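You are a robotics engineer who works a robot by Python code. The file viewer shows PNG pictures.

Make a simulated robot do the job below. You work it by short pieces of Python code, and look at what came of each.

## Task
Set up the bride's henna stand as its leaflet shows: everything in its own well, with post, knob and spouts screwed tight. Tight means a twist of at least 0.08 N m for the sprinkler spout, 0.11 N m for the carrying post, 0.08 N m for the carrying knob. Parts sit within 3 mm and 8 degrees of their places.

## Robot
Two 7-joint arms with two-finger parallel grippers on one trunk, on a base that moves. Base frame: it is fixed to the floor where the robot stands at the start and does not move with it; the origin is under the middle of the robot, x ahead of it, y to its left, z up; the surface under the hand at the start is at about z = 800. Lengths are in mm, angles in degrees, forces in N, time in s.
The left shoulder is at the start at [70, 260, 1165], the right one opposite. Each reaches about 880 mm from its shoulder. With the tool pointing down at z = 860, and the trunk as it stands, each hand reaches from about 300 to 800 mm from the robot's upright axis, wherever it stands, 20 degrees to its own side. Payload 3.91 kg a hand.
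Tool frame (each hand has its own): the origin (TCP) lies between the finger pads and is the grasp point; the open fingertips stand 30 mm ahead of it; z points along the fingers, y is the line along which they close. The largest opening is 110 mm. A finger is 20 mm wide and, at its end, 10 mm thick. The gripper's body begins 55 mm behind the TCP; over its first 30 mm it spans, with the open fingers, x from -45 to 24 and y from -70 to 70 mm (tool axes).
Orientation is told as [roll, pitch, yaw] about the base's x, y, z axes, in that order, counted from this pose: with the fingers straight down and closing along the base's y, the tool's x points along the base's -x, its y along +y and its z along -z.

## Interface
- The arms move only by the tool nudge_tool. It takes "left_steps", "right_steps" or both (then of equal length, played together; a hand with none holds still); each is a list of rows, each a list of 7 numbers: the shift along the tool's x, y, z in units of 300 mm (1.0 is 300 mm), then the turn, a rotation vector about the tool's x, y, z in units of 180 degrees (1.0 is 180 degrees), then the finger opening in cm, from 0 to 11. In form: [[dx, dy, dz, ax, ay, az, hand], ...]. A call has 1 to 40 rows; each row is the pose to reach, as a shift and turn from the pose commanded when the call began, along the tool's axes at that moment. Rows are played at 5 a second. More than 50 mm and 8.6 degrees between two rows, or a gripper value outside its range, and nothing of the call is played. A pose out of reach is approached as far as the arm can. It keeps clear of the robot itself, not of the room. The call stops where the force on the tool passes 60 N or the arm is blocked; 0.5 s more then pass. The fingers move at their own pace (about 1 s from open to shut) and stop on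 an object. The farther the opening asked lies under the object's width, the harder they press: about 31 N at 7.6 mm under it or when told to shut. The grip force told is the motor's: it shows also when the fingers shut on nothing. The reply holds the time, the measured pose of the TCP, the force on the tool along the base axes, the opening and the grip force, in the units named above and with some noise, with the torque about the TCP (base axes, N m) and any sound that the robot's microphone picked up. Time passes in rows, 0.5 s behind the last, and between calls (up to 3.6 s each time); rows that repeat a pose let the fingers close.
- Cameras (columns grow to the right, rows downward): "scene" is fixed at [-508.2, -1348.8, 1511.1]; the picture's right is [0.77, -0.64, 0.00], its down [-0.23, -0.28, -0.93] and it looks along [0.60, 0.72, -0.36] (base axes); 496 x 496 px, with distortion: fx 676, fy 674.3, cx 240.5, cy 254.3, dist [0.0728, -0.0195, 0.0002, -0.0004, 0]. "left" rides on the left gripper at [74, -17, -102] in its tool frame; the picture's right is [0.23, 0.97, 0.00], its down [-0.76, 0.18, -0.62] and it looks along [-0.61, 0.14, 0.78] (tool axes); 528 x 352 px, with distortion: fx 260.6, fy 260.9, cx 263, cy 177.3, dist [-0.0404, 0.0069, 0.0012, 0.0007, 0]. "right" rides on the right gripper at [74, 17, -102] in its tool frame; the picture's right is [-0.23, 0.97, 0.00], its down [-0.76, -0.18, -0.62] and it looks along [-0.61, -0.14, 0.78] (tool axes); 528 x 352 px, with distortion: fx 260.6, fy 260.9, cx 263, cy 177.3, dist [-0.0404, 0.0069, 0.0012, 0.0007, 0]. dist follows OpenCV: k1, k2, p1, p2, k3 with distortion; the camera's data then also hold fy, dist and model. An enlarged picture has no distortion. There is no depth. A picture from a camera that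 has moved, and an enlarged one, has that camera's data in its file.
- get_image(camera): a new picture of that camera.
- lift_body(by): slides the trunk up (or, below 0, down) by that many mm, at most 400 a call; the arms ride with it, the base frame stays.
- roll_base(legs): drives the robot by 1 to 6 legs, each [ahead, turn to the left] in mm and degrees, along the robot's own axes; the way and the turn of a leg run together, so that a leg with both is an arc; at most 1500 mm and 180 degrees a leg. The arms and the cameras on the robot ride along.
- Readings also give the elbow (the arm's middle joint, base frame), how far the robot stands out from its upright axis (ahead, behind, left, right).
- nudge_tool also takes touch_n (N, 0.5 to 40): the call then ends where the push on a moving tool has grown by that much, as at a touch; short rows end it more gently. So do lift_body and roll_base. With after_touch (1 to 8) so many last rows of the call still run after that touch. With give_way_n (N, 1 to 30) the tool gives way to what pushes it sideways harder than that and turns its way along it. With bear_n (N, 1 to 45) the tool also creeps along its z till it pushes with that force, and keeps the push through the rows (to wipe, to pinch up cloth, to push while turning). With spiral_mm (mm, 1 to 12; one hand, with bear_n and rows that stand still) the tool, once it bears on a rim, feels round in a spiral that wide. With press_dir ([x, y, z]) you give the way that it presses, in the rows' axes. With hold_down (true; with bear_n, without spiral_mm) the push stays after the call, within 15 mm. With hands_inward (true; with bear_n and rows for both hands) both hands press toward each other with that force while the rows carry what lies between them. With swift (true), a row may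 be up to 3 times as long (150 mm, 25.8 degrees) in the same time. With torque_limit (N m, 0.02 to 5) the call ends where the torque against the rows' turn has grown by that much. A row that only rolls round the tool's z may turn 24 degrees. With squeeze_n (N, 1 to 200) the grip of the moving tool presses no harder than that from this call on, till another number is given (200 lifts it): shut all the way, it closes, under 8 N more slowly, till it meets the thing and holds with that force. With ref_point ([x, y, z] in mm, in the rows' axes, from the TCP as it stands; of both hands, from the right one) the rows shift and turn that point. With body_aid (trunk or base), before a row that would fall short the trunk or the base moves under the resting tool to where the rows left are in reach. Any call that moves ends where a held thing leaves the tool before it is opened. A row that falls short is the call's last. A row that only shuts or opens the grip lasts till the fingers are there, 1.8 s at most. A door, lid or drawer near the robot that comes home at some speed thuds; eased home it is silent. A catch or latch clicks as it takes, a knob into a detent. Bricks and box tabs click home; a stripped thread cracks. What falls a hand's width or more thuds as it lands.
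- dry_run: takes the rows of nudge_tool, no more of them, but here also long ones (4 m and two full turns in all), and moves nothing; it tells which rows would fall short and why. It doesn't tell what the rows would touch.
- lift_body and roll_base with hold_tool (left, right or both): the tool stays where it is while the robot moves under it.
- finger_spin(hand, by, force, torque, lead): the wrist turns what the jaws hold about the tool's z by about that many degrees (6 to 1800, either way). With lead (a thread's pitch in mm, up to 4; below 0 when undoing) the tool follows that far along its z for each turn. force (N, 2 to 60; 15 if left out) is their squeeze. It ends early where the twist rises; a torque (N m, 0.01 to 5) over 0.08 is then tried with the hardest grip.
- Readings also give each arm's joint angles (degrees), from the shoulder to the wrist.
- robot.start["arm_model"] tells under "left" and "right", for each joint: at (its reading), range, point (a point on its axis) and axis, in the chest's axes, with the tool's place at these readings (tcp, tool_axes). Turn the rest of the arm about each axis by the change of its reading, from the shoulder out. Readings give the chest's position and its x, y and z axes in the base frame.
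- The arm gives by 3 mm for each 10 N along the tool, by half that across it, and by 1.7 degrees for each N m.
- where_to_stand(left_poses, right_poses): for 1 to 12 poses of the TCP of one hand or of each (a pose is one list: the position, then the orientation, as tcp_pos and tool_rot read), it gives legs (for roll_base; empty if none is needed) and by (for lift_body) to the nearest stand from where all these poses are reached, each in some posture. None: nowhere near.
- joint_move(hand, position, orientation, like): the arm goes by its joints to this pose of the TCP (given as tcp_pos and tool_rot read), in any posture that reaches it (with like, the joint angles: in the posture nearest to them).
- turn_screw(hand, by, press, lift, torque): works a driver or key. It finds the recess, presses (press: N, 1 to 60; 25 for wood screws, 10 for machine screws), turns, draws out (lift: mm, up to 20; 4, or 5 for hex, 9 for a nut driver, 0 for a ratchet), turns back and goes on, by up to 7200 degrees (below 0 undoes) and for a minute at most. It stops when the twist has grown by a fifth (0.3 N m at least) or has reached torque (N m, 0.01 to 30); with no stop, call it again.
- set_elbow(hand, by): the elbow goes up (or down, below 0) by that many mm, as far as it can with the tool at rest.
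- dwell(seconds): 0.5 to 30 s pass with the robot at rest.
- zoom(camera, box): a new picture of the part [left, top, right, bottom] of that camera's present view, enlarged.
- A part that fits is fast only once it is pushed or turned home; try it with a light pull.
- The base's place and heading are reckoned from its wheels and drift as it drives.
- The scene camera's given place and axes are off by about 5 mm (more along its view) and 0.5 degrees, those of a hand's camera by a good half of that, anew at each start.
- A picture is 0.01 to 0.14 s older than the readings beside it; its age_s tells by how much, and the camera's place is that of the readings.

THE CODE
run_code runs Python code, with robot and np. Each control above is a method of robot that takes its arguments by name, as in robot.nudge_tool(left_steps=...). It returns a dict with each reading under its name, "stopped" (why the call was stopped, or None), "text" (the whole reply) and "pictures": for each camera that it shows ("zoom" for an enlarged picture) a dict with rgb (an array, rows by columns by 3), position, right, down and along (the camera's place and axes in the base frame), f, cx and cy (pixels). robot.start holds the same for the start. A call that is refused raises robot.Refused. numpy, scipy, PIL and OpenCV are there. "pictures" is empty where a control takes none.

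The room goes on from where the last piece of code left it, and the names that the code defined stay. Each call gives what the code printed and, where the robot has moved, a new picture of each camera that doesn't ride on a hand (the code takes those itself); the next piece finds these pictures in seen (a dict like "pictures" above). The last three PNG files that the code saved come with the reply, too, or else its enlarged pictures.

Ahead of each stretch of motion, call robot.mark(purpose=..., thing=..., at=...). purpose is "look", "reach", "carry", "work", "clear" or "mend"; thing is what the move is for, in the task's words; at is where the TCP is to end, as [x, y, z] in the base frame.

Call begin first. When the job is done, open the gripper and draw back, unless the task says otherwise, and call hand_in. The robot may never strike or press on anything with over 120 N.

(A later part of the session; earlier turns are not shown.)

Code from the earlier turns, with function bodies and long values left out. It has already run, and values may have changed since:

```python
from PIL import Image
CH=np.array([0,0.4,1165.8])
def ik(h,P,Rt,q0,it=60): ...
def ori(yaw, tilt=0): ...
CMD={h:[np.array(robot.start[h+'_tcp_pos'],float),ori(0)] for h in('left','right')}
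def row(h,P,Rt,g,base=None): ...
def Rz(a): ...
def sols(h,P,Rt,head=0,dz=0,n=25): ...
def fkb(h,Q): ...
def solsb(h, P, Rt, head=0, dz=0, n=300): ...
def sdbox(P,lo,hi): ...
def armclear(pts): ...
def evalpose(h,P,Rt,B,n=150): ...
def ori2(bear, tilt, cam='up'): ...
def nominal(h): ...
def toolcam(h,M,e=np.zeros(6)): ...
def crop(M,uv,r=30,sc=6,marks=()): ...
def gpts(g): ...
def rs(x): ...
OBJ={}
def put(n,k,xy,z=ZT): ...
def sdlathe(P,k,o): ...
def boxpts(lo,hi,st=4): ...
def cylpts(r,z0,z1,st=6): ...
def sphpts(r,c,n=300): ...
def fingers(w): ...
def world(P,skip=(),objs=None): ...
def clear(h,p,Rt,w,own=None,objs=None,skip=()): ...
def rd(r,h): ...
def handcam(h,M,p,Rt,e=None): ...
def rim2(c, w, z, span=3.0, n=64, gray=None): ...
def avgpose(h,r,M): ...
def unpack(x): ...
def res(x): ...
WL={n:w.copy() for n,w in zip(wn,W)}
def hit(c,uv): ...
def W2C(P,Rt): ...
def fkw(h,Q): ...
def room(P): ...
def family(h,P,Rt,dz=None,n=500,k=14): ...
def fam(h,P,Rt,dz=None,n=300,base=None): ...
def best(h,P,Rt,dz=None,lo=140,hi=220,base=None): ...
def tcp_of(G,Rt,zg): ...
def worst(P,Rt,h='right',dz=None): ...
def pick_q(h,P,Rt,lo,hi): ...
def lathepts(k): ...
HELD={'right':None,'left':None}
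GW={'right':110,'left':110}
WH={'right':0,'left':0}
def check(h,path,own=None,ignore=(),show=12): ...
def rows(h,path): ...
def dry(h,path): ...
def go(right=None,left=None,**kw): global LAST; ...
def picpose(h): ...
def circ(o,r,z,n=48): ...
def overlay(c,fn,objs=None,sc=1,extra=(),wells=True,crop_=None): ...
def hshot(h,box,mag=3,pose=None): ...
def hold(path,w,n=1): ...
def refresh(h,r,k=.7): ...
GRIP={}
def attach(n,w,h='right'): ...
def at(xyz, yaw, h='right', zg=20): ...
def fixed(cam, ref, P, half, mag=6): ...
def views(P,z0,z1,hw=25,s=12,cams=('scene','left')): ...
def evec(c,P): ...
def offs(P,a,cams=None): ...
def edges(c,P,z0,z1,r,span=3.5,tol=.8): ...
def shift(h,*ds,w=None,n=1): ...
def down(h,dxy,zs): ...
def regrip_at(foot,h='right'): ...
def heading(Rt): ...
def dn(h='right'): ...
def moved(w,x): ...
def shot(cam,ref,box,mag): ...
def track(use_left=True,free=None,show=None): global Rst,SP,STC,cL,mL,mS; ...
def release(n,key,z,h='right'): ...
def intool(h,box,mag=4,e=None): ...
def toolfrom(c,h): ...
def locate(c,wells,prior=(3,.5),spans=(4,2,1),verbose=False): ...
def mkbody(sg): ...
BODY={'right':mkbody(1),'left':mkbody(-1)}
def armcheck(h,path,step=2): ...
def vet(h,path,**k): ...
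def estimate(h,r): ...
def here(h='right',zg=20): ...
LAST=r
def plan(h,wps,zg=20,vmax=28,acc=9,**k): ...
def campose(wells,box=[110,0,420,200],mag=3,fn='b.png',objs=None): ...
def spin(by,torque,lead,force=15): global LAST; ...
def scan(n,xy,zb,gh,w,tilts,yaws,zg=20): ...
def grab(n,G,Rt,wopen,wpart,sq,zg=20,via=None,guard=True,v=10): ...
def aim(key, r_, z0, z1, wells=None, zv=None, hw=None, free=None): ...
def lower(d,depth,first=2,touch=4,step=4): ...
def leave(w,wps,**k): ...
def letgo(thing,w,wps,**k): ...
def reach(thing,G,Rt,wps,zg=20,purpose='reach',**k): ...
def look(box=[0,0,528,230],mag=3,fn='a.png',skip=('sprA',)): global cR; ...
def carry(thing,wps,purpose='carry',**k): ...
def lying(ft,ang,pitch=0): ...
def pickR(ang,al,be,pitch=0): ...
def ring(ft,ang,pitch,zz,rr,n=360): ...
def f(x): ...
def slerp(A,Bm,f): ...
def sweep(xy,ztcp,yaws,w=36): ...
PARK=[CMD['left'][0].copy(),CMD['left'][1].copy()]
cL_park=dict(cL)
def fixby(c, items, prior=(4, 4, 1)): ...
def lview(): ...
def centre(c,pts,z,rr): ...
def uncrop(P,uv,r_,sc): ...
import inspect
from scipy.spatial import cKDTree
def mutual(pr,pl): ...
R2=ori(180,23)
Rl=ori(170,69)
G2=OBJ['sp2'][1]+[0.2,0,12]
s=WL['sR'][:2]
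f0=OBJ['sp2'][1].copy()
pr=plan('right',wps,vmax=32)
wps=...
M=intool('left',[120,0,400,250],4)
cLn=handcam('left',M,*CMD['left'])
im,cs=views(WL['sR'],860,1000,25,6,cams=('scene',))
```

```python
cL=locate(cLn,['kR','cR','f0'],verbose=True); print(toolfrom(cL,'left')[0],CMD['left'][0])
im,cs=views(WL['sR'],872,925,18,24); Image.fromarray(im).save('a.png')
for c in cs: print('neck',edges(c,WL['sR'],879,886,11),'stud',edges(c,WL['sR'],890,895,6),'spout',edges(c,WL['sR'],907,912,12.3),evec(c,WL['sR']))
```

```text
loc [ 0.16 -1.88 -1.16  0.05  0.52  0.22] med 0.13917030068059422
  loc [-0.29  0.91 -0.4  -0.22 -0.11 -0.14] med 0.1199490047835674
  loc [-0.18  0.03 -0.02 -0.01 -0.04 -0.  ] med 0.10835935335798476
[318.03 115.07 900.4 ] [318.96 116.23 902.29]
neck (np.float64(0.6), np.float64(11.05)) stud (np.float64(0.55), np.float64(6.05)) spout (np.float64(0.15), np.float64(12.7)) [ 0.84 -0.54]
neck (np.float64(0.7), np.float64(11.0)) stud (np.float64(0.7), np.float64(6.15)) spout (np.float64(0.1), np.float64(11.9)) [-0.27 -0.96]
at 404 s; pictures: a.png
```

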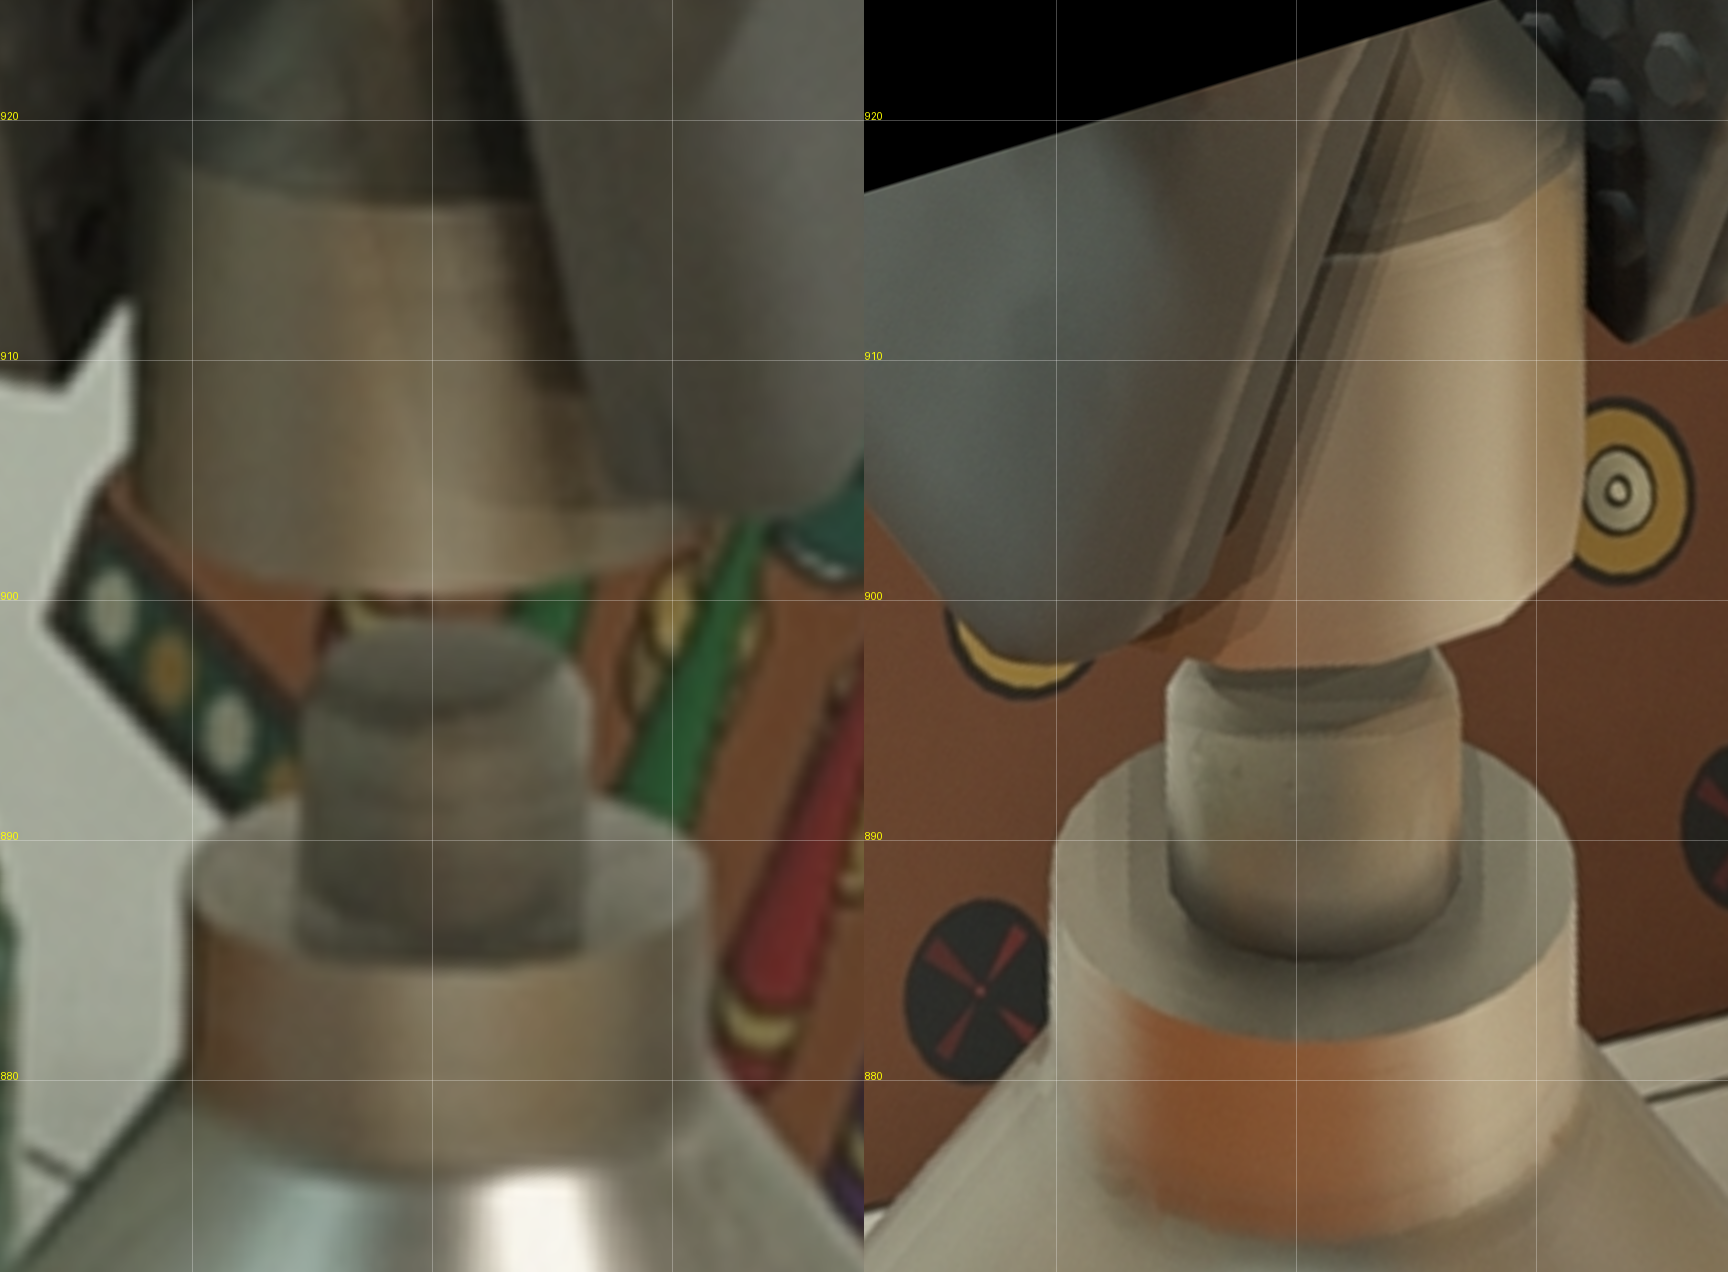

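```python
d=offs(WL['sR'],[-.65,-1.0]); print(d)
r=lower(np.array([0.0,0.9]),15,step=3)
im,cs=views(WL['sR'],872,925,18,20); Image.fromarray(im).save('a.png')
```

```text
[-0.09  1.06]
right t 406.5 pos [419.1  90.7 929.7] err [ 0.8 -0.8  6.5] [ 0.07 -0.05 -0.07] F [-0.6, 0.2, 0.8] M [0.0, 0.02, -0.01] w 24.2 17.9 
   q [70.2, 29.3, -114.3, 103.2, -51.0, -46.1, -21.2] el [455.4, -141.3, 1293.1] chest z 1422.1
right joints allow a turn about the tool's z of: [360.0, -160.0]
stopped in row 8 (right hand): the force on the tool changed by as much as was asked; the commanded pose now lies on the row's line, as far along as the tool got
went down about 11.4 of 15
at 407 s; pictures: scene, a.png
```

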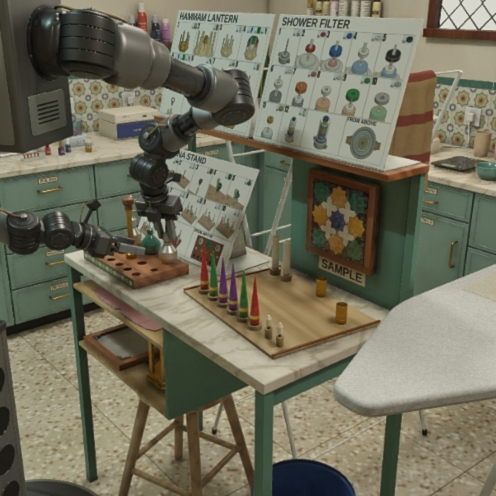

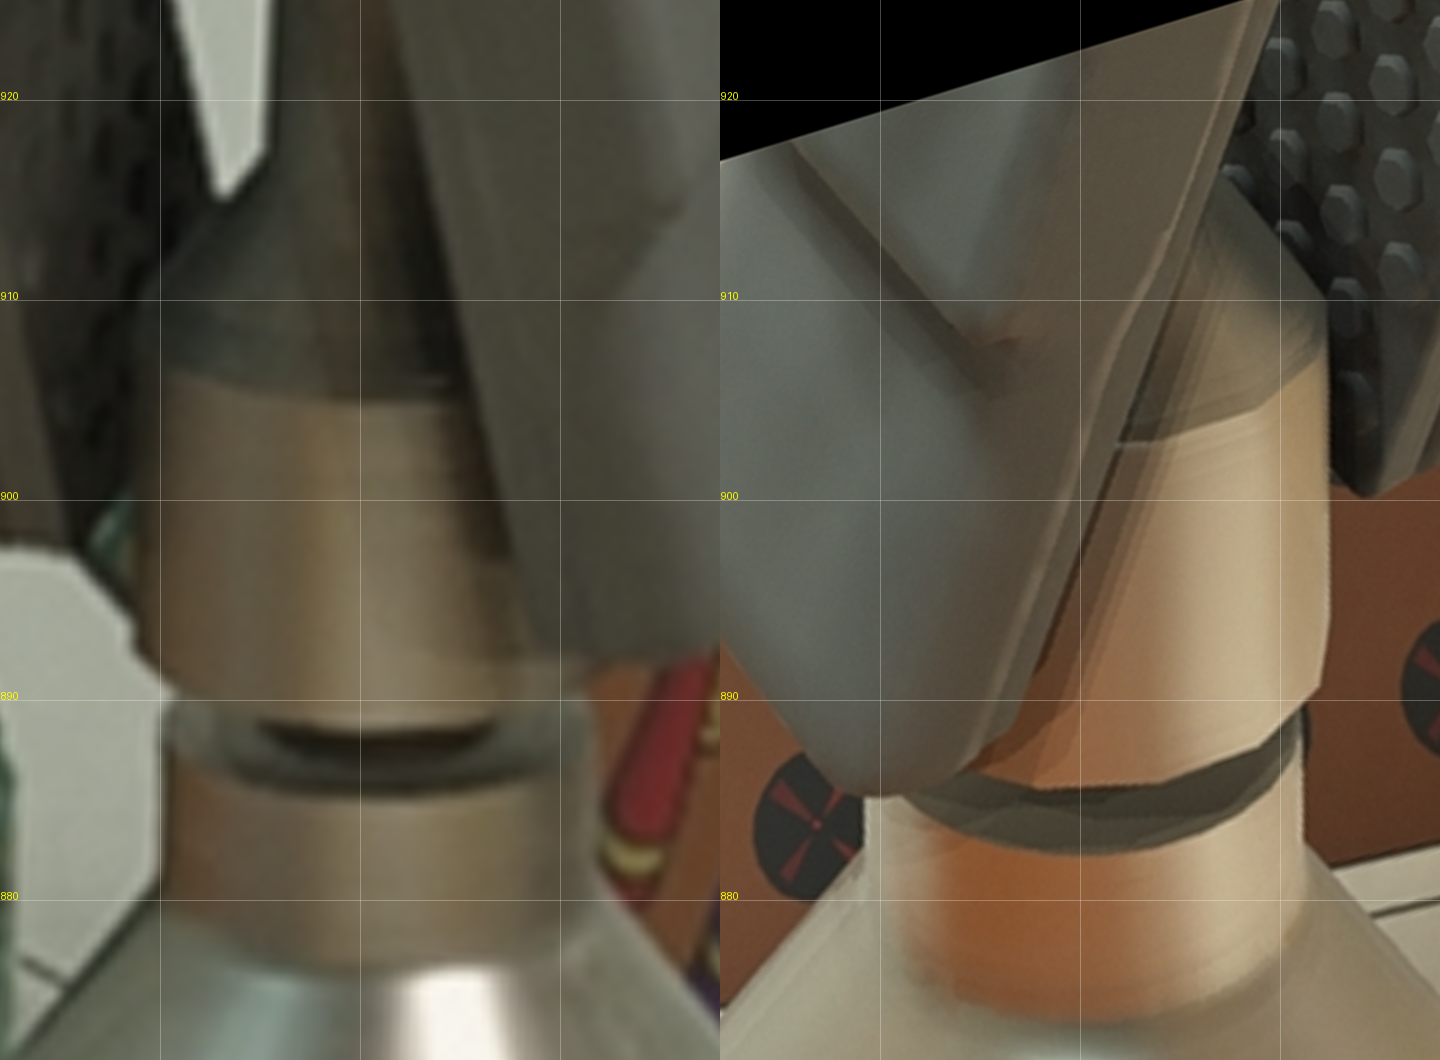

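```python
p_,R_=CMD['right']; ft=p_+R_@GRIP['right']['b']; print('foot by cmd',ft)
CMD['left'][0]=toolfrom(cL,'left')[0].copy()
HELD['right']=None; OBJ['sp2'][1]=np.r_[WL['sR'][:2]+[.5,-.6],892.6]
Rv=ori(210,0); Gs=ft+[0,0,35.5-25]
GW['right']=38
pr=[(p_,R_,38)]*2+plan('right',[(Gs,Rv,38,0,16)],zg=25)
check('right',pr)
Gl=np.r_[WL['sR'][:2]+[.4,-.5],860]
pl=[(CMD['left'][0],CMD['left'][1],66)]*2+plan('left',[(Gl,Rl,66,0,12)],zg=18)
keep=CMD['right']; CMD['right']=[pr[-1][0],Rv]; check('left',pl); CMD['right']=keep
armcheck('left',pl); dry('left',pl); dry('right',pr); mutual(pr,pl); GW['right']=0
```

```text
foot by cmd [426.7   96.37 894.48]
12 rows; body-sp2 4.9@11 | fing-sp2 6.0@11 | fing-sprA 12.9@11
12 rows; fing-sprA 8.0@9 | body-stand 13.9@11 | fing-lid 15.8@11 | fing-bowl 16.0@11 | body-post 16.5@11 | fing-stand 17.4@11 | body-otherhand 17.5@11 | fing-post 24.5@10 | body-knob 28.2@11 | fing-sp2 28.4@11
arm (joint margin/room): 0:28/157 2:27/151 4:24/133 6:21/117 8:17/102 10:12/90 11:11/88
dry: left hand would fall short: row 12 (row 12: the arm would meet the robot's body; short by 4.0 mm and 0.0 degrees; the last pose is in reach with the trunk moved by -50.0 mm; with body_aid the robot looks for a place from which the rows are in reach)
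dry: every row is in reach
hand to hand (np.float64(13.5), 8)
at 407 s; pictures: scene
```

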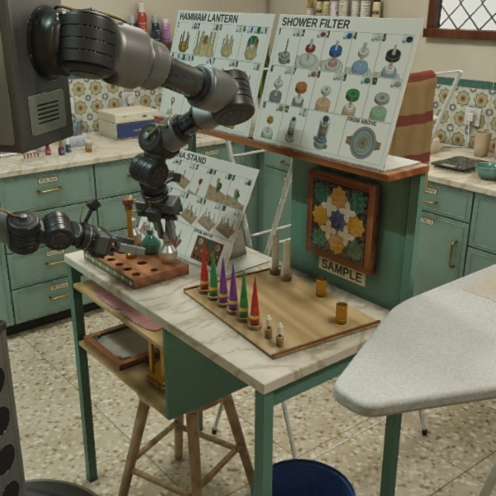

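```python
for y,t,zg_,z in [(168,66,20,860),(167,66,22,860),(168,68,22,860),(166,66,22,860),(168,64,20,860),(168,62,20,860),(166,69,23,860)]:
    R_=ori(y,t); G_=np.r_[Gl[:2],z]; res=[]
    for ex in (0,6,12):
        p=plan('left',[(G_+ex*R_[:,2],R_,66,0,12)],zg=zg_); res.append('every' in robot.dry_run(left_steps=rows('left',p))['text'])
    P_=tcp_of(G_,R_,zg_); Bq=np.vstack([BODY['left'],fingers(49)])@R_.T+P_
    dm=min(cKDTree(Bq).query(np.vstack([BODY['right'],fingers(38)])@ori(a,0).T+(ft+[0,0,31]))[0].min() for a in range(40,260,10))
    print(y,t,zg_,res,clear('left',P_,R_,64,'sprA'),'to spinning hand',round(dm,1))
```

```text
168 66 20 [True, True, False] (13.8, 'post') to spinning hand 2.6
167 66 22 [True, True, True] (12.5, 'post') to spinning hand 3.5
168 68 22 [True, True, False] (13.8, 'post') to spinning hand 7.7
166 66 22 [True, True, True] (11.1, 'post') to spinning hand 3.4
168 64 20 [True, True, True] (13.8, 'post') to spinning hand 0.6
168 62 20 [True, True, True] (13.8, 'post') to spinning hand 0.5
166 69 23 [True, True, False] (11.1, 'post') to spinning hand 10.5
at 407 s; pictures: scene
```

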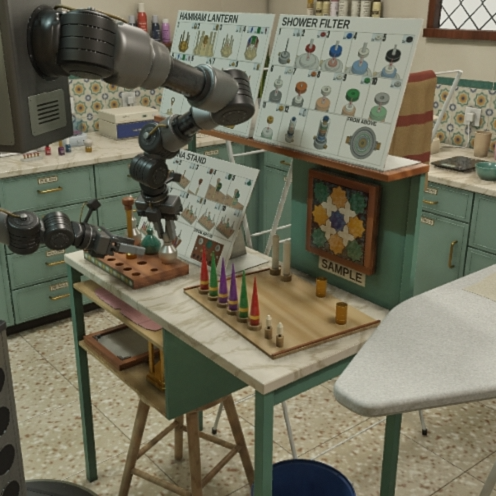

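```python
for y,t,zg_,z in [(167,70,22,860),(167,71,23,860),(166,71,22,860),(166,72,23,861),(167,69,22,857),(167,70,22,858)]:
    R_=ori(y,t); G_=np.r_[Gl[:2],z]; res=[]
    for ex in (0,3,6):
        p=plan('left',[(G_+ex*R_[:,2],R_,66,0,12)],zg=zg_); res.append('every' in robot.dry_run(left_steps=rows('left',p))['text'])
    P_=tcp_of(G_,R_,zg_); Bq=np.vstack([BODY['left'],fingers(49)])@R_.T+P_
    dm=[round(cKDTree(Bq).query(np.vstack([BODY['right'],fingers(38)])@ori(a,0).T+(ft+[0,0,30]))[0].min()) for a in range(40,260,20)]
    print(y,t,zg_,z,res,clear('left',P_,R_,64,'sprA'),'to spinning hand',dm)
```

```text
167 70 22 860 [True, True, False] (12.5, 'post') to spinning hand [14, 15, 16, 13, 15, 15, 17, 17, 15, 14, 15]
167 71 23 860 [True, True, False] (12.5, 'post') to spinning hand [16, 16, 18, 15, 16, 15, 18, 17, 16, 16, 16]
166 71 22 860 [True, True, False] (11.1, 'post') to spinning hand [16, 16, 18, 15, 16, 15, 18, 17, 16, 16, 16]
166 72 23 861 [True, False, False] (11.1, 'post') to spinning hand [16, 16, 18, 15, 16, 15, 18, 16, 15, 16, 16]
167 69 22 857 [True, True, False] (12.4, 'stand') to spinning hand [13, 12, 14, 11, 17, 17, 20, 19, 17, 13, 12]
167 70 22 858 [True, True, False] (11.8, 'stand') to spinning hand [15, 14, 16, 13, 17, 17, 19, 18, 17, 15, 14]
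at 407 s; pictures: scene
```

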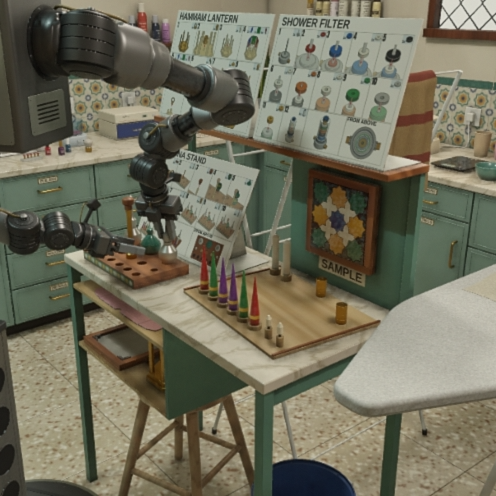

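```python
Rl=ori(167,70); Gl=np.r_[Gl[:2],859]
GW['right']=38; p_,R_=CMD['right']
pr=[(p_,R_,38)]*2+plan('right',[(ft+[0,0,36-25],Rv,38,0,20)],zg=25)
pl=[(CMD['left'][0],CMD['left'][1],66)]*4+plan('left',[(Gl,Rl,66,0,12)],zg=22)
check('right',pr); mutual(pr,pl); dry('left',pl)
robot.mark(purpose='reach',thing='second sprinkler spout',at=pr[-1][0].round().tolist())
r=go(right=pr,left=pl)
M=intool('left',[140,0,400,230],4); cLn=handcam('left',M,*CMD['left']); overlay(cLn,'b.png',objs=['sprA','sp2','lid','bowl'],wells=False)
look([130,60,400,290],4,'a.png',skip=())
```

```text
11 rows; body-sp2 5.4@10 | fing-sp2 6.0@10 | fing-sprA 13.0@10
hand to hand (np.float64(20.9), 11)
dry: every row is in reach
right t 410.7 pos [427.8  94.  931.2] err [ 1.1 -2.4  0.7] [ 0.05 -0.09 -0.  ] F [-0.3, 0.6, 0.7] M [0.0, -0.02, -0.02] w 38.4 0.0 
   q [73.2, 25.1, -110.0, 86.9, -61.9, -13.7, -25.9] el [455.2, -110.6, 1308.0] chest z 1422.2
left t 410.7 pos [407.1  99.  864.9] err [-0.6 -2.2 -1.6] [-0.18  0.45  0.35] F [0.5, -0.3, 1.8] M [0.01, -0.03, 0.0] w 65.9 0.0 
   q [29.9, -10.0, -98.9, 44.3, 28.7, -9.7, -129.3] el [21.6, 274.0, 1102.1] chest z 1422.2
left joints allow a turn about the tool's z of: [80.0, 0.0]
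right joints allow a turn about the tool's z of: [210.0, -160.0]
at 411 s; pictures: scene, b.png, a.png
```

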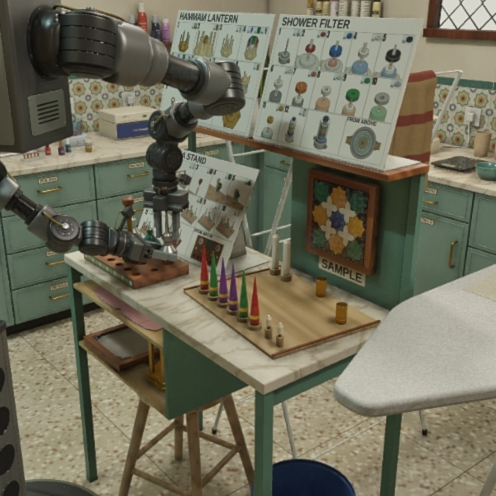

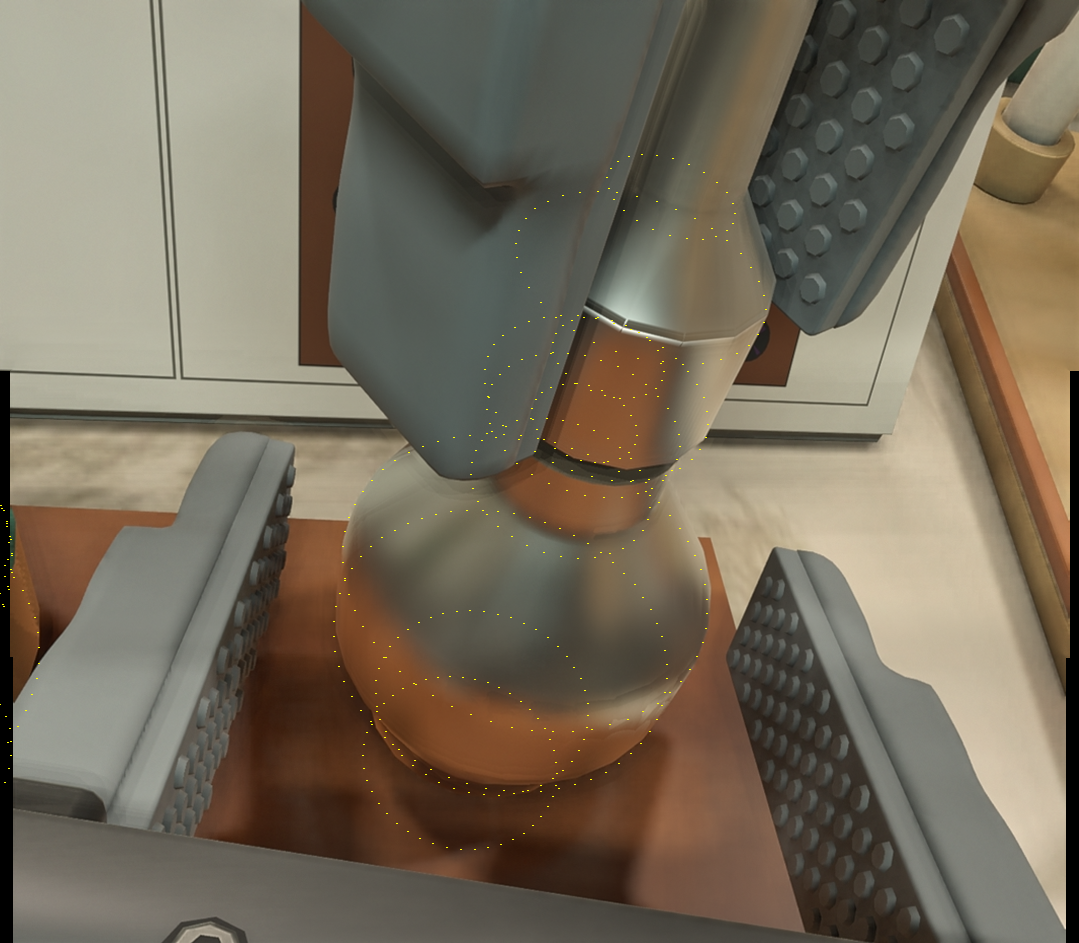

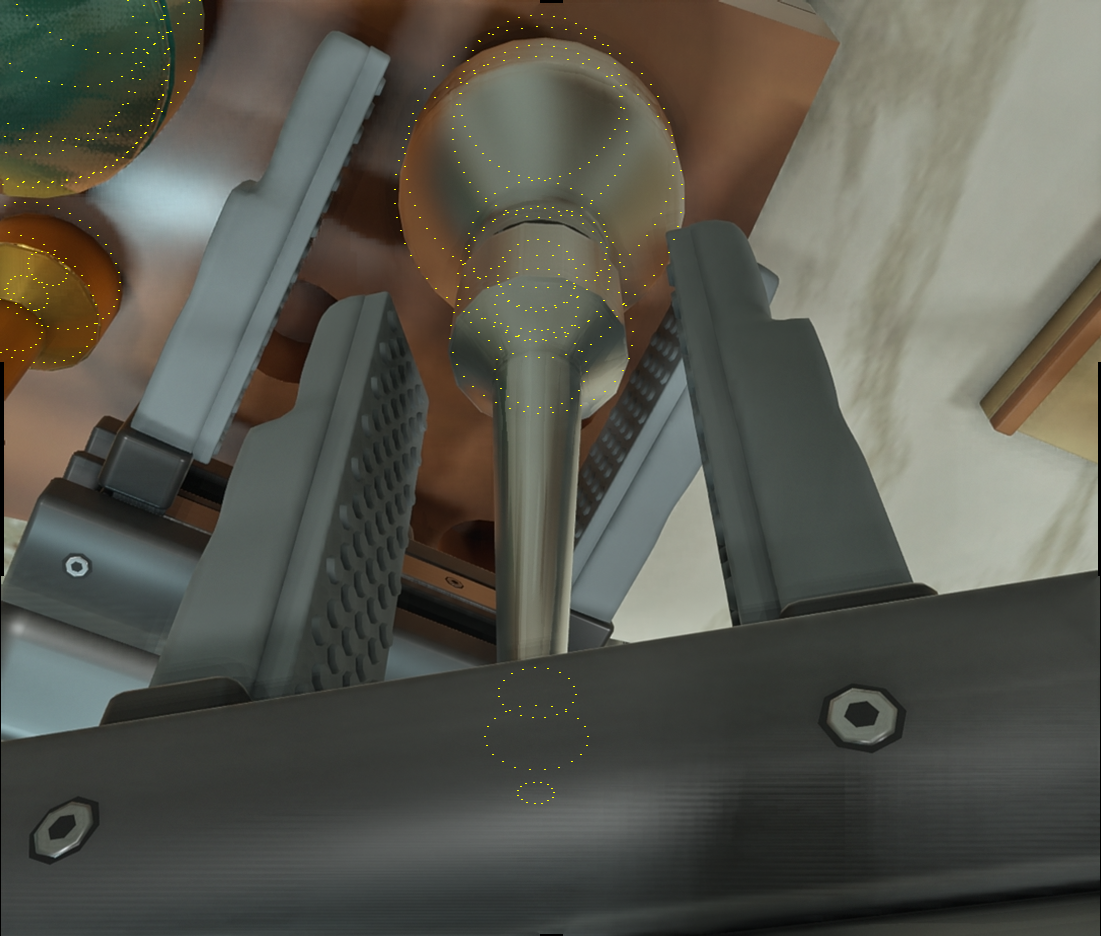

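```python
robot.mark(purpose='work',thing='second sprinkler spout',at=CMD['right'][0].round().tolist())
r=go(left=shift('left',[0,0,0],w=0),squeeze_n=20); WH['left']=49
look([130,60,400,290],4,'a.png',skip=())
im,cs=views(WL['sR'],872,925,22,16,cams=('scene',)); Image.fromarray(im).save('b.png')
```

```text
left t 411.8 pos [407.9 100.  866.2] err [ 0.2 -1.2 -0.3] [-0.37  0.39  0.28] F [-1.1, 0.7, 2.7] M [-0.05, 0.05, -0.01] w 48.8 18.1 
   q [29.9, -10.1, -98.8, 44.2, 28.7, -9.5, -129.2] el [21.6, 274.0, 1102.1] chest z 1421.9
left joints allow a turn about the tool's z of: [80.0, 0.0]
at 412 s; pictures: scene, a.png, b.png
```

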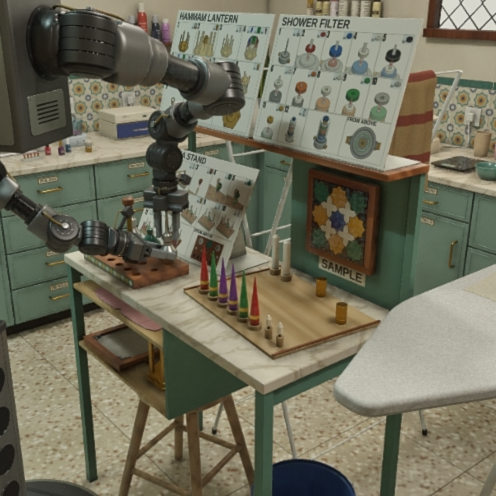

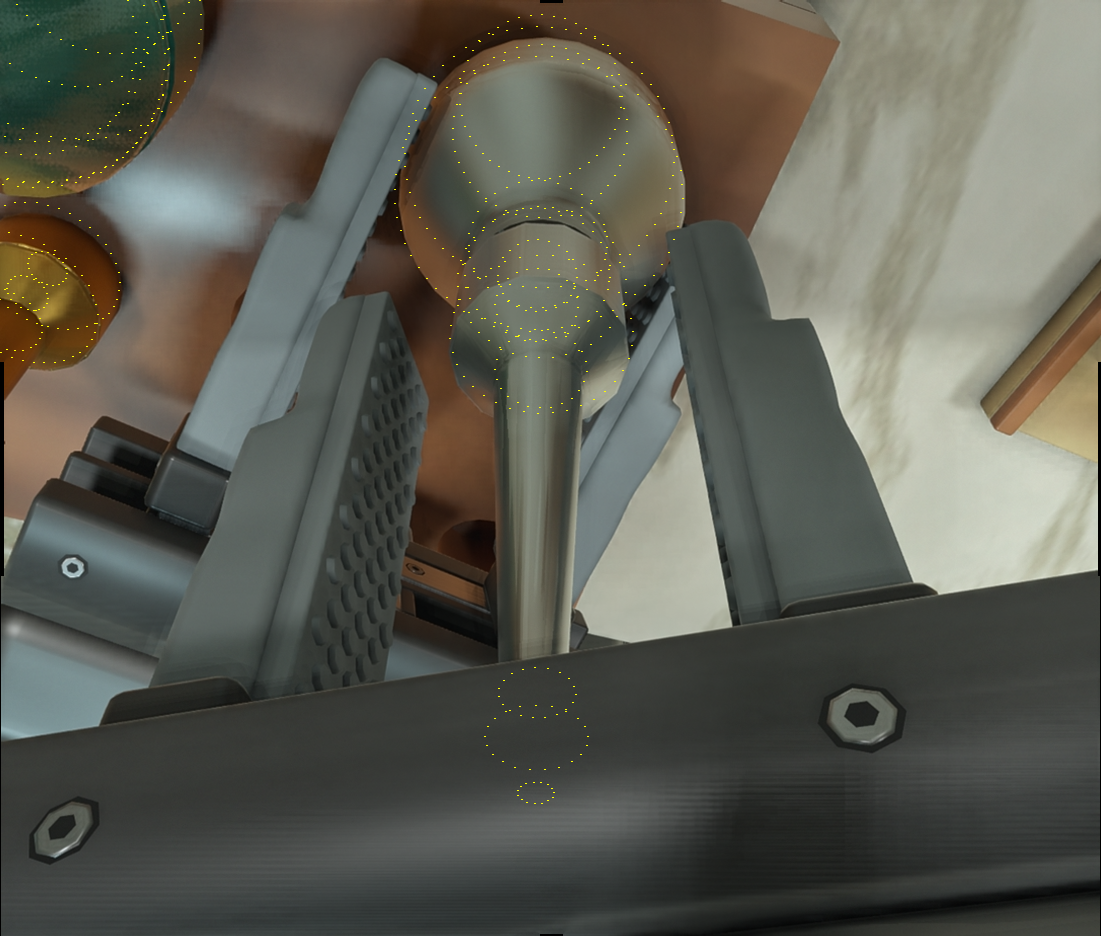

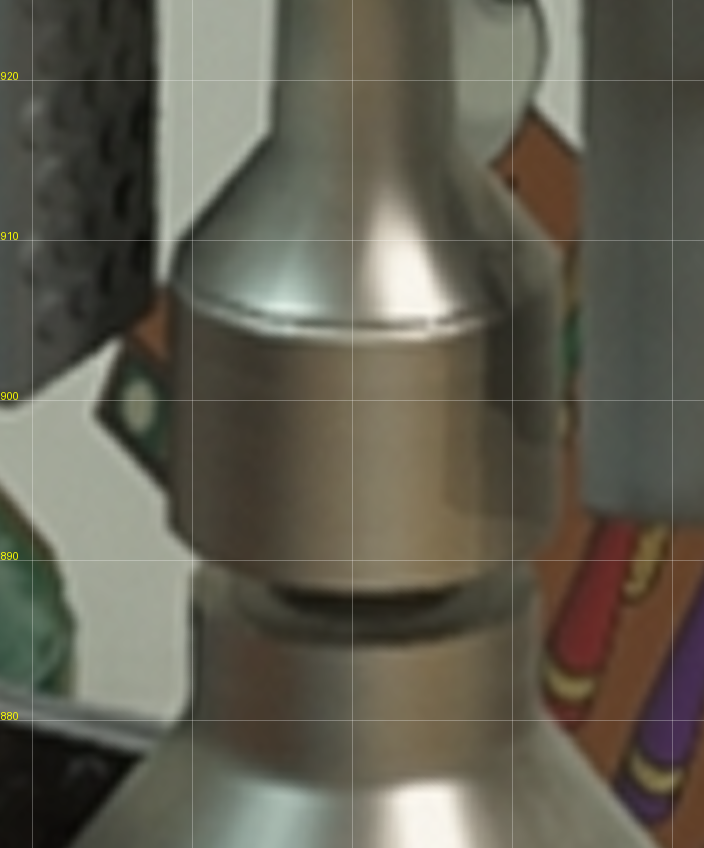

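```python
r=spin(1800,.13,1.5)
im,cs=views(WL['sR'],872,925,22,16,cams=('scene',)); Image.fromarray(im).save('a.png')
M=intool('left',[140,0,400,230],4); Image.fromarray(M['rgb']).save('b.png')
```

```text
t: 464.6
left_wrist_force: [0.2, 0.0, 4.1]
left_mean force: [-0.01, -0.45, 3.74]
left_moment: [-0.04, -0.05, -0.01]
left_grip_width: 48.8
left_grip_force: 18.1
right_tcp_pos: [427.0, 94.4, 927.9]
right_tool_rot: [0.0, -0.2, -173.3]
right_wrist_force: [-0.1, -0.4, 0.8]
right_mean force: [-0.06, 0.27, 0.14]
right_moment: [-0.02, -0.01, 0.0]
right_grip_width: 38.8
right_grip_force: 0.1
right_joint angles: [64.2, 26.6, -93.0, 83.9, -72.4, -21.1, -9.2]
right_elbow: [442.5, -128.3, 1270.4]
stops so far: 2, the hardest at 93 N
fingers rolled: 732.0
strokes: 7
stopped: the twist at the wrist rose to the torque asked for
at 465 s; pictures: scene, a.png, b.png
```

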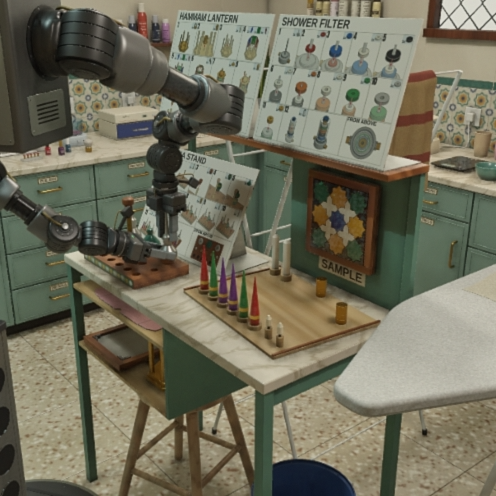

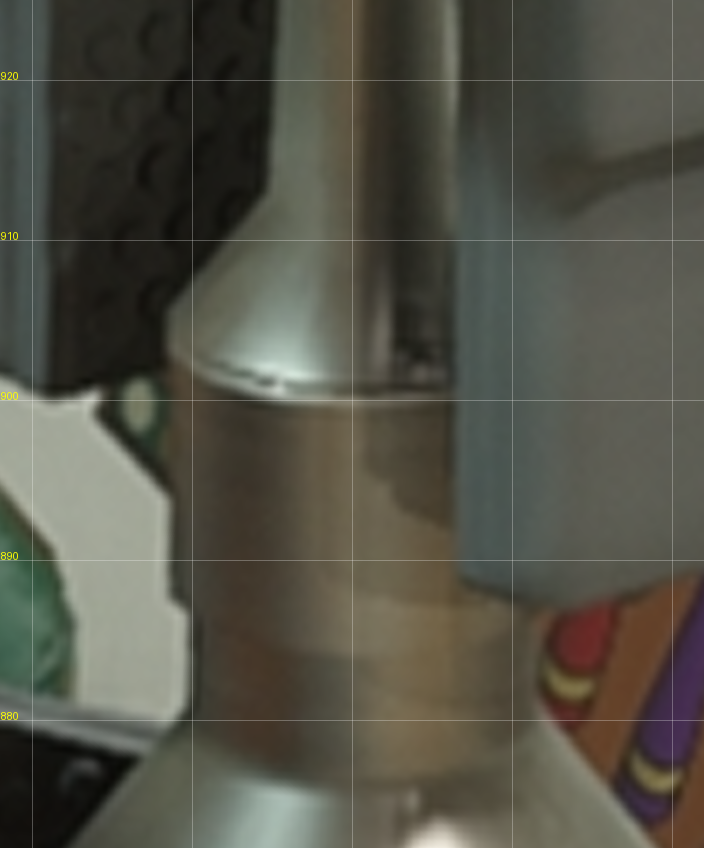

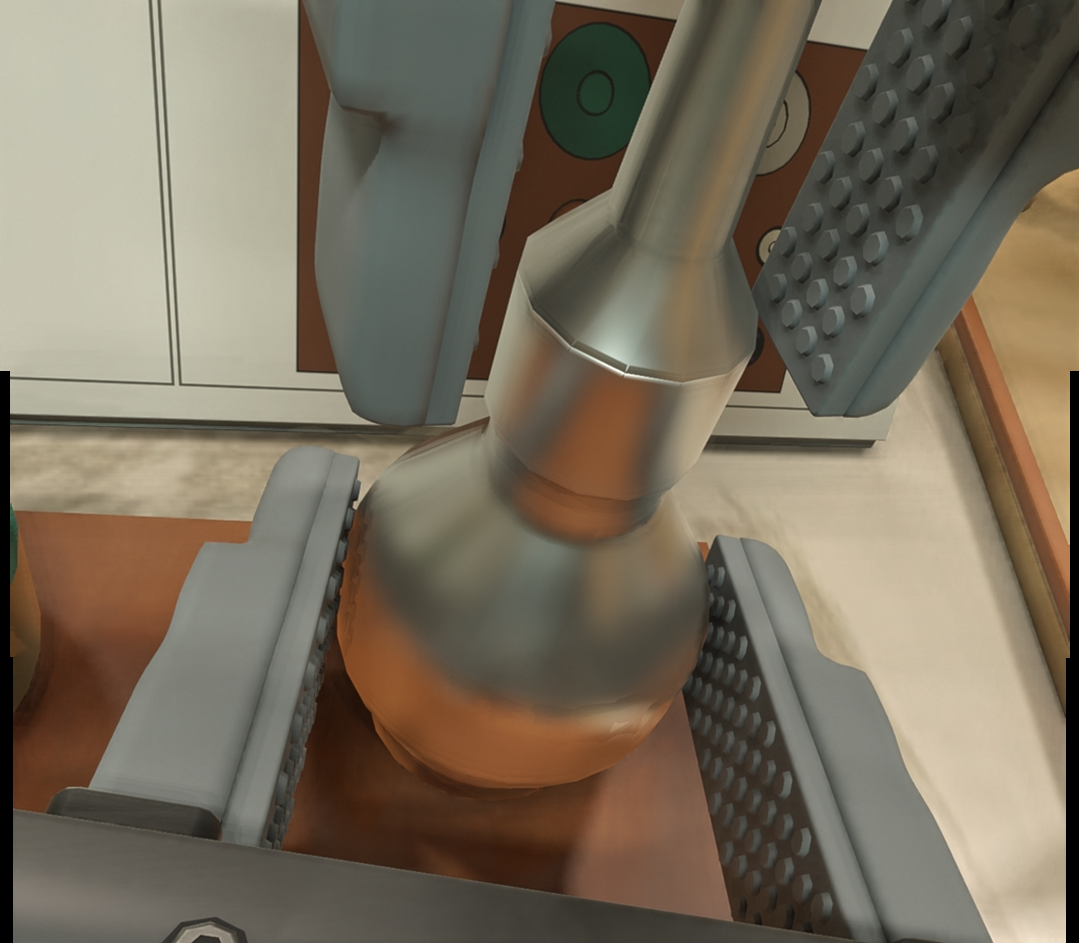

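```python
release('sp2','sR',888)
scan('k1',WL['kL'],811,37,38,(30,35,40,45),range(150,215,10))
scan('k2',WL['kR'],811,37,38,(30,35,40,45),range(160,235,10))
dz_=LAST['chest position'][2]-CH[2]
for key,ys in (('kL',(155,165,175,185)),('kR',(185,195,205,215))):
    for t in (35,40,45):
        for y in ys:
            R_=ori(y,t); print(key,t,y,worst(tcp_of([*WL[key][:2],848+25],R_,20),R_,'right',dz_))
```

```text
k1 [150, 160, 170, 180, 190, 200, 210]
  t 30 pick  61k1 61k1 61k1 61k1 61k1 61k1 61k1
       place -4knob -3knob 1knob 3knob -2post -5post -5post
  t 35 pick  60k1 60k1 60k1 60k1 60k1 60k1 57iron
       place 5post 1knob -1knob 0knob 1knob -3post -5post
  t 40 pick  48c6 52c6 60k1 60k1 60k1 60k1 51iron
       place 6post 6post 6knob 1knob -2knob -2knob -5knob
  t 45 pick  31c6 36c6 52c6 60k1 60k1 56iron 45iron
       place 6post 6post 8post 8post 2knob -4knob -7knob
k2 [160, 170, 180, 190, 200, 210, 220, 230]
  t 30 pick  29frame 27frame 25frame 24frame 18frame 14frame 10frame 8frame
       place -5post -1post 8post 8post 6post 5post 7post 11post
  t 35 pick  42frame 42frame 40frame 39frame 32frame 26frame 21frame 17frame
       place -2post 6post 8post 8post 6post 6post 7post 11post
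  t 40 pick  42frame 45frame 49frame 45frame 42frame 38frame 33frame 25frame
       place 4post 7post 8post 8post 6post 6post 8post 11post
  t 45 pick  42frame 45frame 48frame 44frame 41frame 38frame 36frame 29frame
       place 6post 7post 8post 8post 6post 7post 8post 12post
kL 35 155 30:1/196 50:3/196 70:7/196 90:10/196 110:12/196 130:18/196 150:18/178 170:9/178 190:3/185
kL 35 165 30:1/196 50:7/196 70:5/196 110:17/196 130:21/191 150:21/176 170:12/177 190:0/196
kL 35 175 30:4/196 50:10/196 70:9/196 90:10/196 110:22/196 130:25/185 150:23/176 170:14/179 190:4/196
kL 35 185 30:7/196 50:14/196 70:14/189 90:15/188 110:26/193 130:29/182 150:25/177 170:17/182 190:4/196
kL 40 155 90:8/185 110:11/185 130:17/184 150:16/171 170:6/171 190:0/181
kL 40 165 30:0/186 50:5/186 70:6/186 90:11/186 110:16/186 130:20/173 150:17/168 170:10/170
kL 40 175 30:2/186 50:7/186 70:7/186 90:12/186 110:21/186 130:24/168 150:19/167 170:10/173 190:6/186
kL 40 185 30:3/186 50:11/186 70:12/186 90:19/186 110:28/186 130:28/168 150:23/167 170:12/178 190:6/186
kL 45 155 70:3/174 90:7/174 110:11/174 130:15/174 150:11/164 170:6/164 190:0/170
kL 45 165 50:1/175 90:11/175 110:16/175 130:19/161 150:14/159 170:8/163
kL 45 175 50:5/176 70:6/176 90:15/176 110:22/176 130:22/157 150:15/157 170:7/170 190:5/176
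kL 45 185 30:3/176 50:9/176 70:10/176 90:21/176 110:27/176 130:27/157 150:15/159 170:9/175 190:8/176
kR 35 185 30:7/182 50:10/151 70:4/146 110:7/196 130:25/165 170:-4/196 190:6/196
kR 35 195 30:2/180 50:16/141 70:14/130 90:17/132 110:33/151 130:32/174 150:15/175 170:-5/189 190:12/196
kR 35 205 30:0/166 50:21/123 70:32/113 90:41/114 110:39/137 130:39/179 150:24/179 170:-2/189 190:13/196
kR 35 215 30:0/141 50:17/112 70:32/102 90:42/104 110:42/134 130:42/186 150:33/182 170:5/184 190:13/195
kR 40 185 30:0/186 50:8/166 110:23/153 170:-7/186 190:4/186
kR 40 195 30:3/182 50:11/157 70:8/140 90:29/141 110:31/150 130:18/162 150:7/169 170:-6/185 190:5/186
kR 40 205 30:3/164 50:20/126 70:34/115 90:38/115 110:40/139 130:37/168 150:19/171 170:-2/183 190:11/185
kR 40 215 50:13/112 70:26/103 90:42/105 110:43/138 130:43/174 150:23/174 170:2/179 190:12/185
kR 45 185 30:3/176 50:0/176 110:21/142 170:-3/176 190:-2/176
kR 45 195 30:5/175 50:5/161 70:0/154 90:28/139 110:28/148 150:5/163 170:1/175 190:4/175
kR 45 205 30:4/166 50:18/133 70:27/114 90:30/114 110:31/156 130:19/160 150:17/164 170:1/174 190:7/174
kR 45 215 50:6/117 70:16/106 90:35/113 110:39/158 130:36/162 150:20/165 170:2/173 190:8/173
at 465 s; pictures: none, as the robot has not moved
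```

```python
def detail(xy,z,R_,w,own=None,zg=20,dzs=(0,12,25),n=4):
    d={}
    for dz in dzs:
        P_=tcp_of([*xy[:2],z+dz],R_,zg)
        for part,pts in (('b',BODY['right']),('f',fingers(w))):
            for k,v in world(pts@R_.T+P_,(own,)).items(): d[part+'-'+k]=min(v,d.get(part+'-'+k,1e9))
    return ' '.join(f'{k} {v:.0f}' for k,v in sorted(d.items(),key=lambda a:a[1])[:n])
for t in (45,50,55):
    for y in (160,165,170,175,180): print('kL',t,y,detail(WL['kL'],849,ori(y,t),35))
for t in (40,45,50):
    for y in (195,205,215,225): print('kR',t,y,detail(WL['kR'],849,ori(y,t),35))
```

```text
kL 45 160 f-stand 6 f-post 8 f-sprB 16 f-stud 19
kL 45 165 f-stand 6 f-post 8 f-sprB 17 b-knob 19
kL 45 170 f-stand 6 f-post 9 b-knob 16 f-sprB 18
kL 45 175 f-stand 6 f-post 9 b-knob 12 f-sprB 19
kL 45 180 f-stand 6 b-knob 9 f-post 9 f-stud 20
kL 50 160 f-stand 6 f-post 8 f-sprB 16 f-stud 19
kL 50 165 f-stand 6 f-post 8 f-sprB 17 f-stud 20
kL 50 170 f-stand 6 f-post 9 f-sprB 18 f-stud 20
kL 50 175 f-stand 6 f-post 9 f-sprB 19 f-stud 20
kL 50 180 f-stand 6 f-post 9 b-knob 18 f-stud 20
kL 55 160 f-stand 6 f-post 8 f-sprB 16 f-stud 19
kL 55 165 f-stand 6 f-post 8 f-sprB 17 f-stud 20
kL 55 170 f-stand 6 f-post 9 f-sprB 18 f-stud 20
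kL 55 175 f-stand 6 f-post 9 f-sprB 20 f-stud 20
kL 55 180 f-stand 6 f-post 9 f-stud 20 f-sprB 22
kR 40 195 f-stand 6 f-post 8 f-sprA 16 f-stud 20
kR 40 205 f-stand 6 f-post 8 f-sprA 15 f-stud 19
kR 40 215 f-stand 6 f-post 8 f-sprA 15 f-stud 19
kR 40 225 f-stand 6 f-post 10 f-sprA 17 f-stud 22
kR 45 195 f-stand 6 f-post 9 f-sprA 16 f-stud 20
kR 45 205 f-stand 6 f-post 8 f-sprA 15 f-stud 19
kR 45 215 f-stand 6 f-post 9 f-sprA 15 f-stud 20
kR 45 225 f-stand 6 f-post 11 f-sprA 17 f-stud 22
kR 50 195 f-stand 6 f-post 8 f-sprA 16 f-stud 20
kR 50 205 f-stand 6 f-post 8 f-sprA 15 f-stud 20
kR 50 215 f-stand 6 f-post 9 f-sprA 15 f-stud 20
kR 50 225 f-stand 6 f-post 12 f-sprA 17 f-stud 23
at 465 s; pictures: none, as the robot has not moved
```

```python
Rk=ori(174,47); Gk=OBJ['k1'][1]+[0,0,38]
g=here('right',20); R0=CMD['right'][1]
pr=plan('right',[(g+[0,0,70],R0,40,20,22),(g+[0,-8,125],ori(187,4),40,35,26),([470,-90,1020],ori(184,22),40,80),([515,-340,950],ori(176,44),40,70),(Gk-50*Rk[:,2]+[0,0,12],Rk,40,0,24)],vmax=34)
check('right',pr,show=18); armcheck('right',pr,3); dry('right',pr[:40])
gl=here('left',22); Rl0=CMD['left'][1]; GW['left']=66
pl=[(CMD['left'][0],Rl0,66)]*3+plan('left',[(gl-85*Rl0[:,2],Rl0,66,20,13),([292,135,915],ori(165,70),66,35,18),([255,300,945],ori(145,72),66,60),(PARK[0]+22*PARK[1][:,2],PARK[1],66,0)],zg=22,vmax=22)
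check('left',pl,show=16); armcheck('left',pl,3); dry('left',pl); GW['left']=0
mutual(pr,pl)
```

```text
30 rows; fing-sp2 6.4@0 | body-sp2 14.3@0 | fing-sprA 14.3@0 | body-otherhand 26.8@0 | body-knob 32.2@0 | fing-k1 36.8@29 | body-post 44.3@0
arm (joint margin/room): 0:27/67 3:24/91 6:24/87 9:21/85 12:16/89 15:18/108 18:21/136 21:29/167 24:37/176 27:40/171 29:37/160
dry: every row is in reach
31 rows; fing-sprA 8.1@0 | body-post 12.5@3 | body-stand 12.8@0 | fing-lid 14.9@0 | fing-bowl 15.0@0 | fing-stand 17.9@0 | fing-post 20.5@4 | body-otherhand 21.6@0 | body-knob 24.8@0 | fing-sp2 26.0@0 | body-stud 27.6@0
arm (joint margin/room): 0:13/85 3:15/89 6:22/113 9:28/142 12:32/183 15:32/202 18:36/212 21:38/221 24:40/238 27:35/275 30:40/297
dry: every row is in reach
hand to hand (np.float64(27.3), 0)
at 465 s; pictures: scene
```

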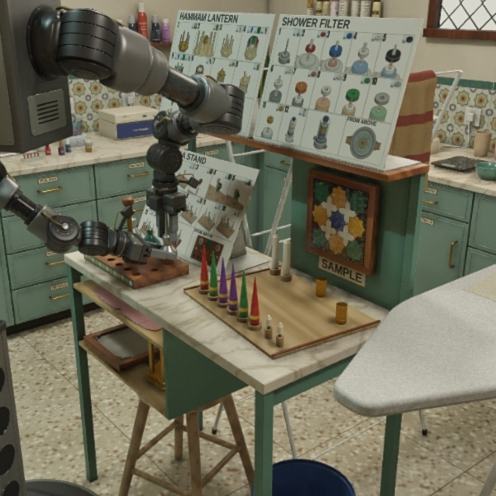

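```python
robot.mark(purpose='reach',thing='kohl pot',at=pr[-1][0].round().tolist())
r=go(right=pr,left=pl); refresh('right',r,.5); WH['left']=0
look([130,20,400,230],4,'a.png',skip=())
M=intool('left',[165,5,355,125],5); cL=locate(handcam('left',M,*CMD['left']),['f1','f2','f3','f4','f5','cL','kL','cR'],verbose=True)
print(cL['position'],cL_park['position'])
track(show='t')
```

```text
right t 471.3 pos [ 508.2 -409.8  907. ] err [0.8 0.5 2.3] [ 0.07 -0.01  0.17] F [0.6, -0.5, -0.4] M [0.0, 0.04, -0.02] w 38.8 0.0 
   q [33.7, 77.8, -121.0, 91.5, 38.8, -40.4, -64.2] el [336.9, -460.2, 1326.4] chest z 1422.0
left t 471.3 pos [176.  425.8 963.4] err [-2. -1. -2.] [-0.12  0.42  0.12] F [0.0, -0.4, 0.3] M [0.04, 0.01, 0.03] w 65.7 0.1 
   q [55.4, 48.4, -114.1, 83.7, 13.3, 36.3, -128.7] el [-144.8, 597.6, 1256.1] chest z 1422.0
left joints allow a turn about the tool's z of: [60.0, -350.0]
right joints allow a turn about the tool's z of: [240.0, -110.0]
  loc [-4.46  1.89 -3.61 -0.12 -0.56  0.1 ] med 0.44801964543312867
  loc [ 3.06  0.34  1.23 -0.08  0.73 -0.03] med 0.10071253959379513
  loc [ 1.1  -0.07  0.83  0.01  0.26 -0.01] med 0.07661621632921634
[ 143.2   495.77 1061.94] [ 143.64  493.91 1063.32]
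stand [ 0.64 -0.86 -0.15] left cam [-0.06 -0.04  0.04  0.01 -0.01  0.  ] med 0.26
at 471 s; pictures: scene, a.png, tS.png, tL.png
```

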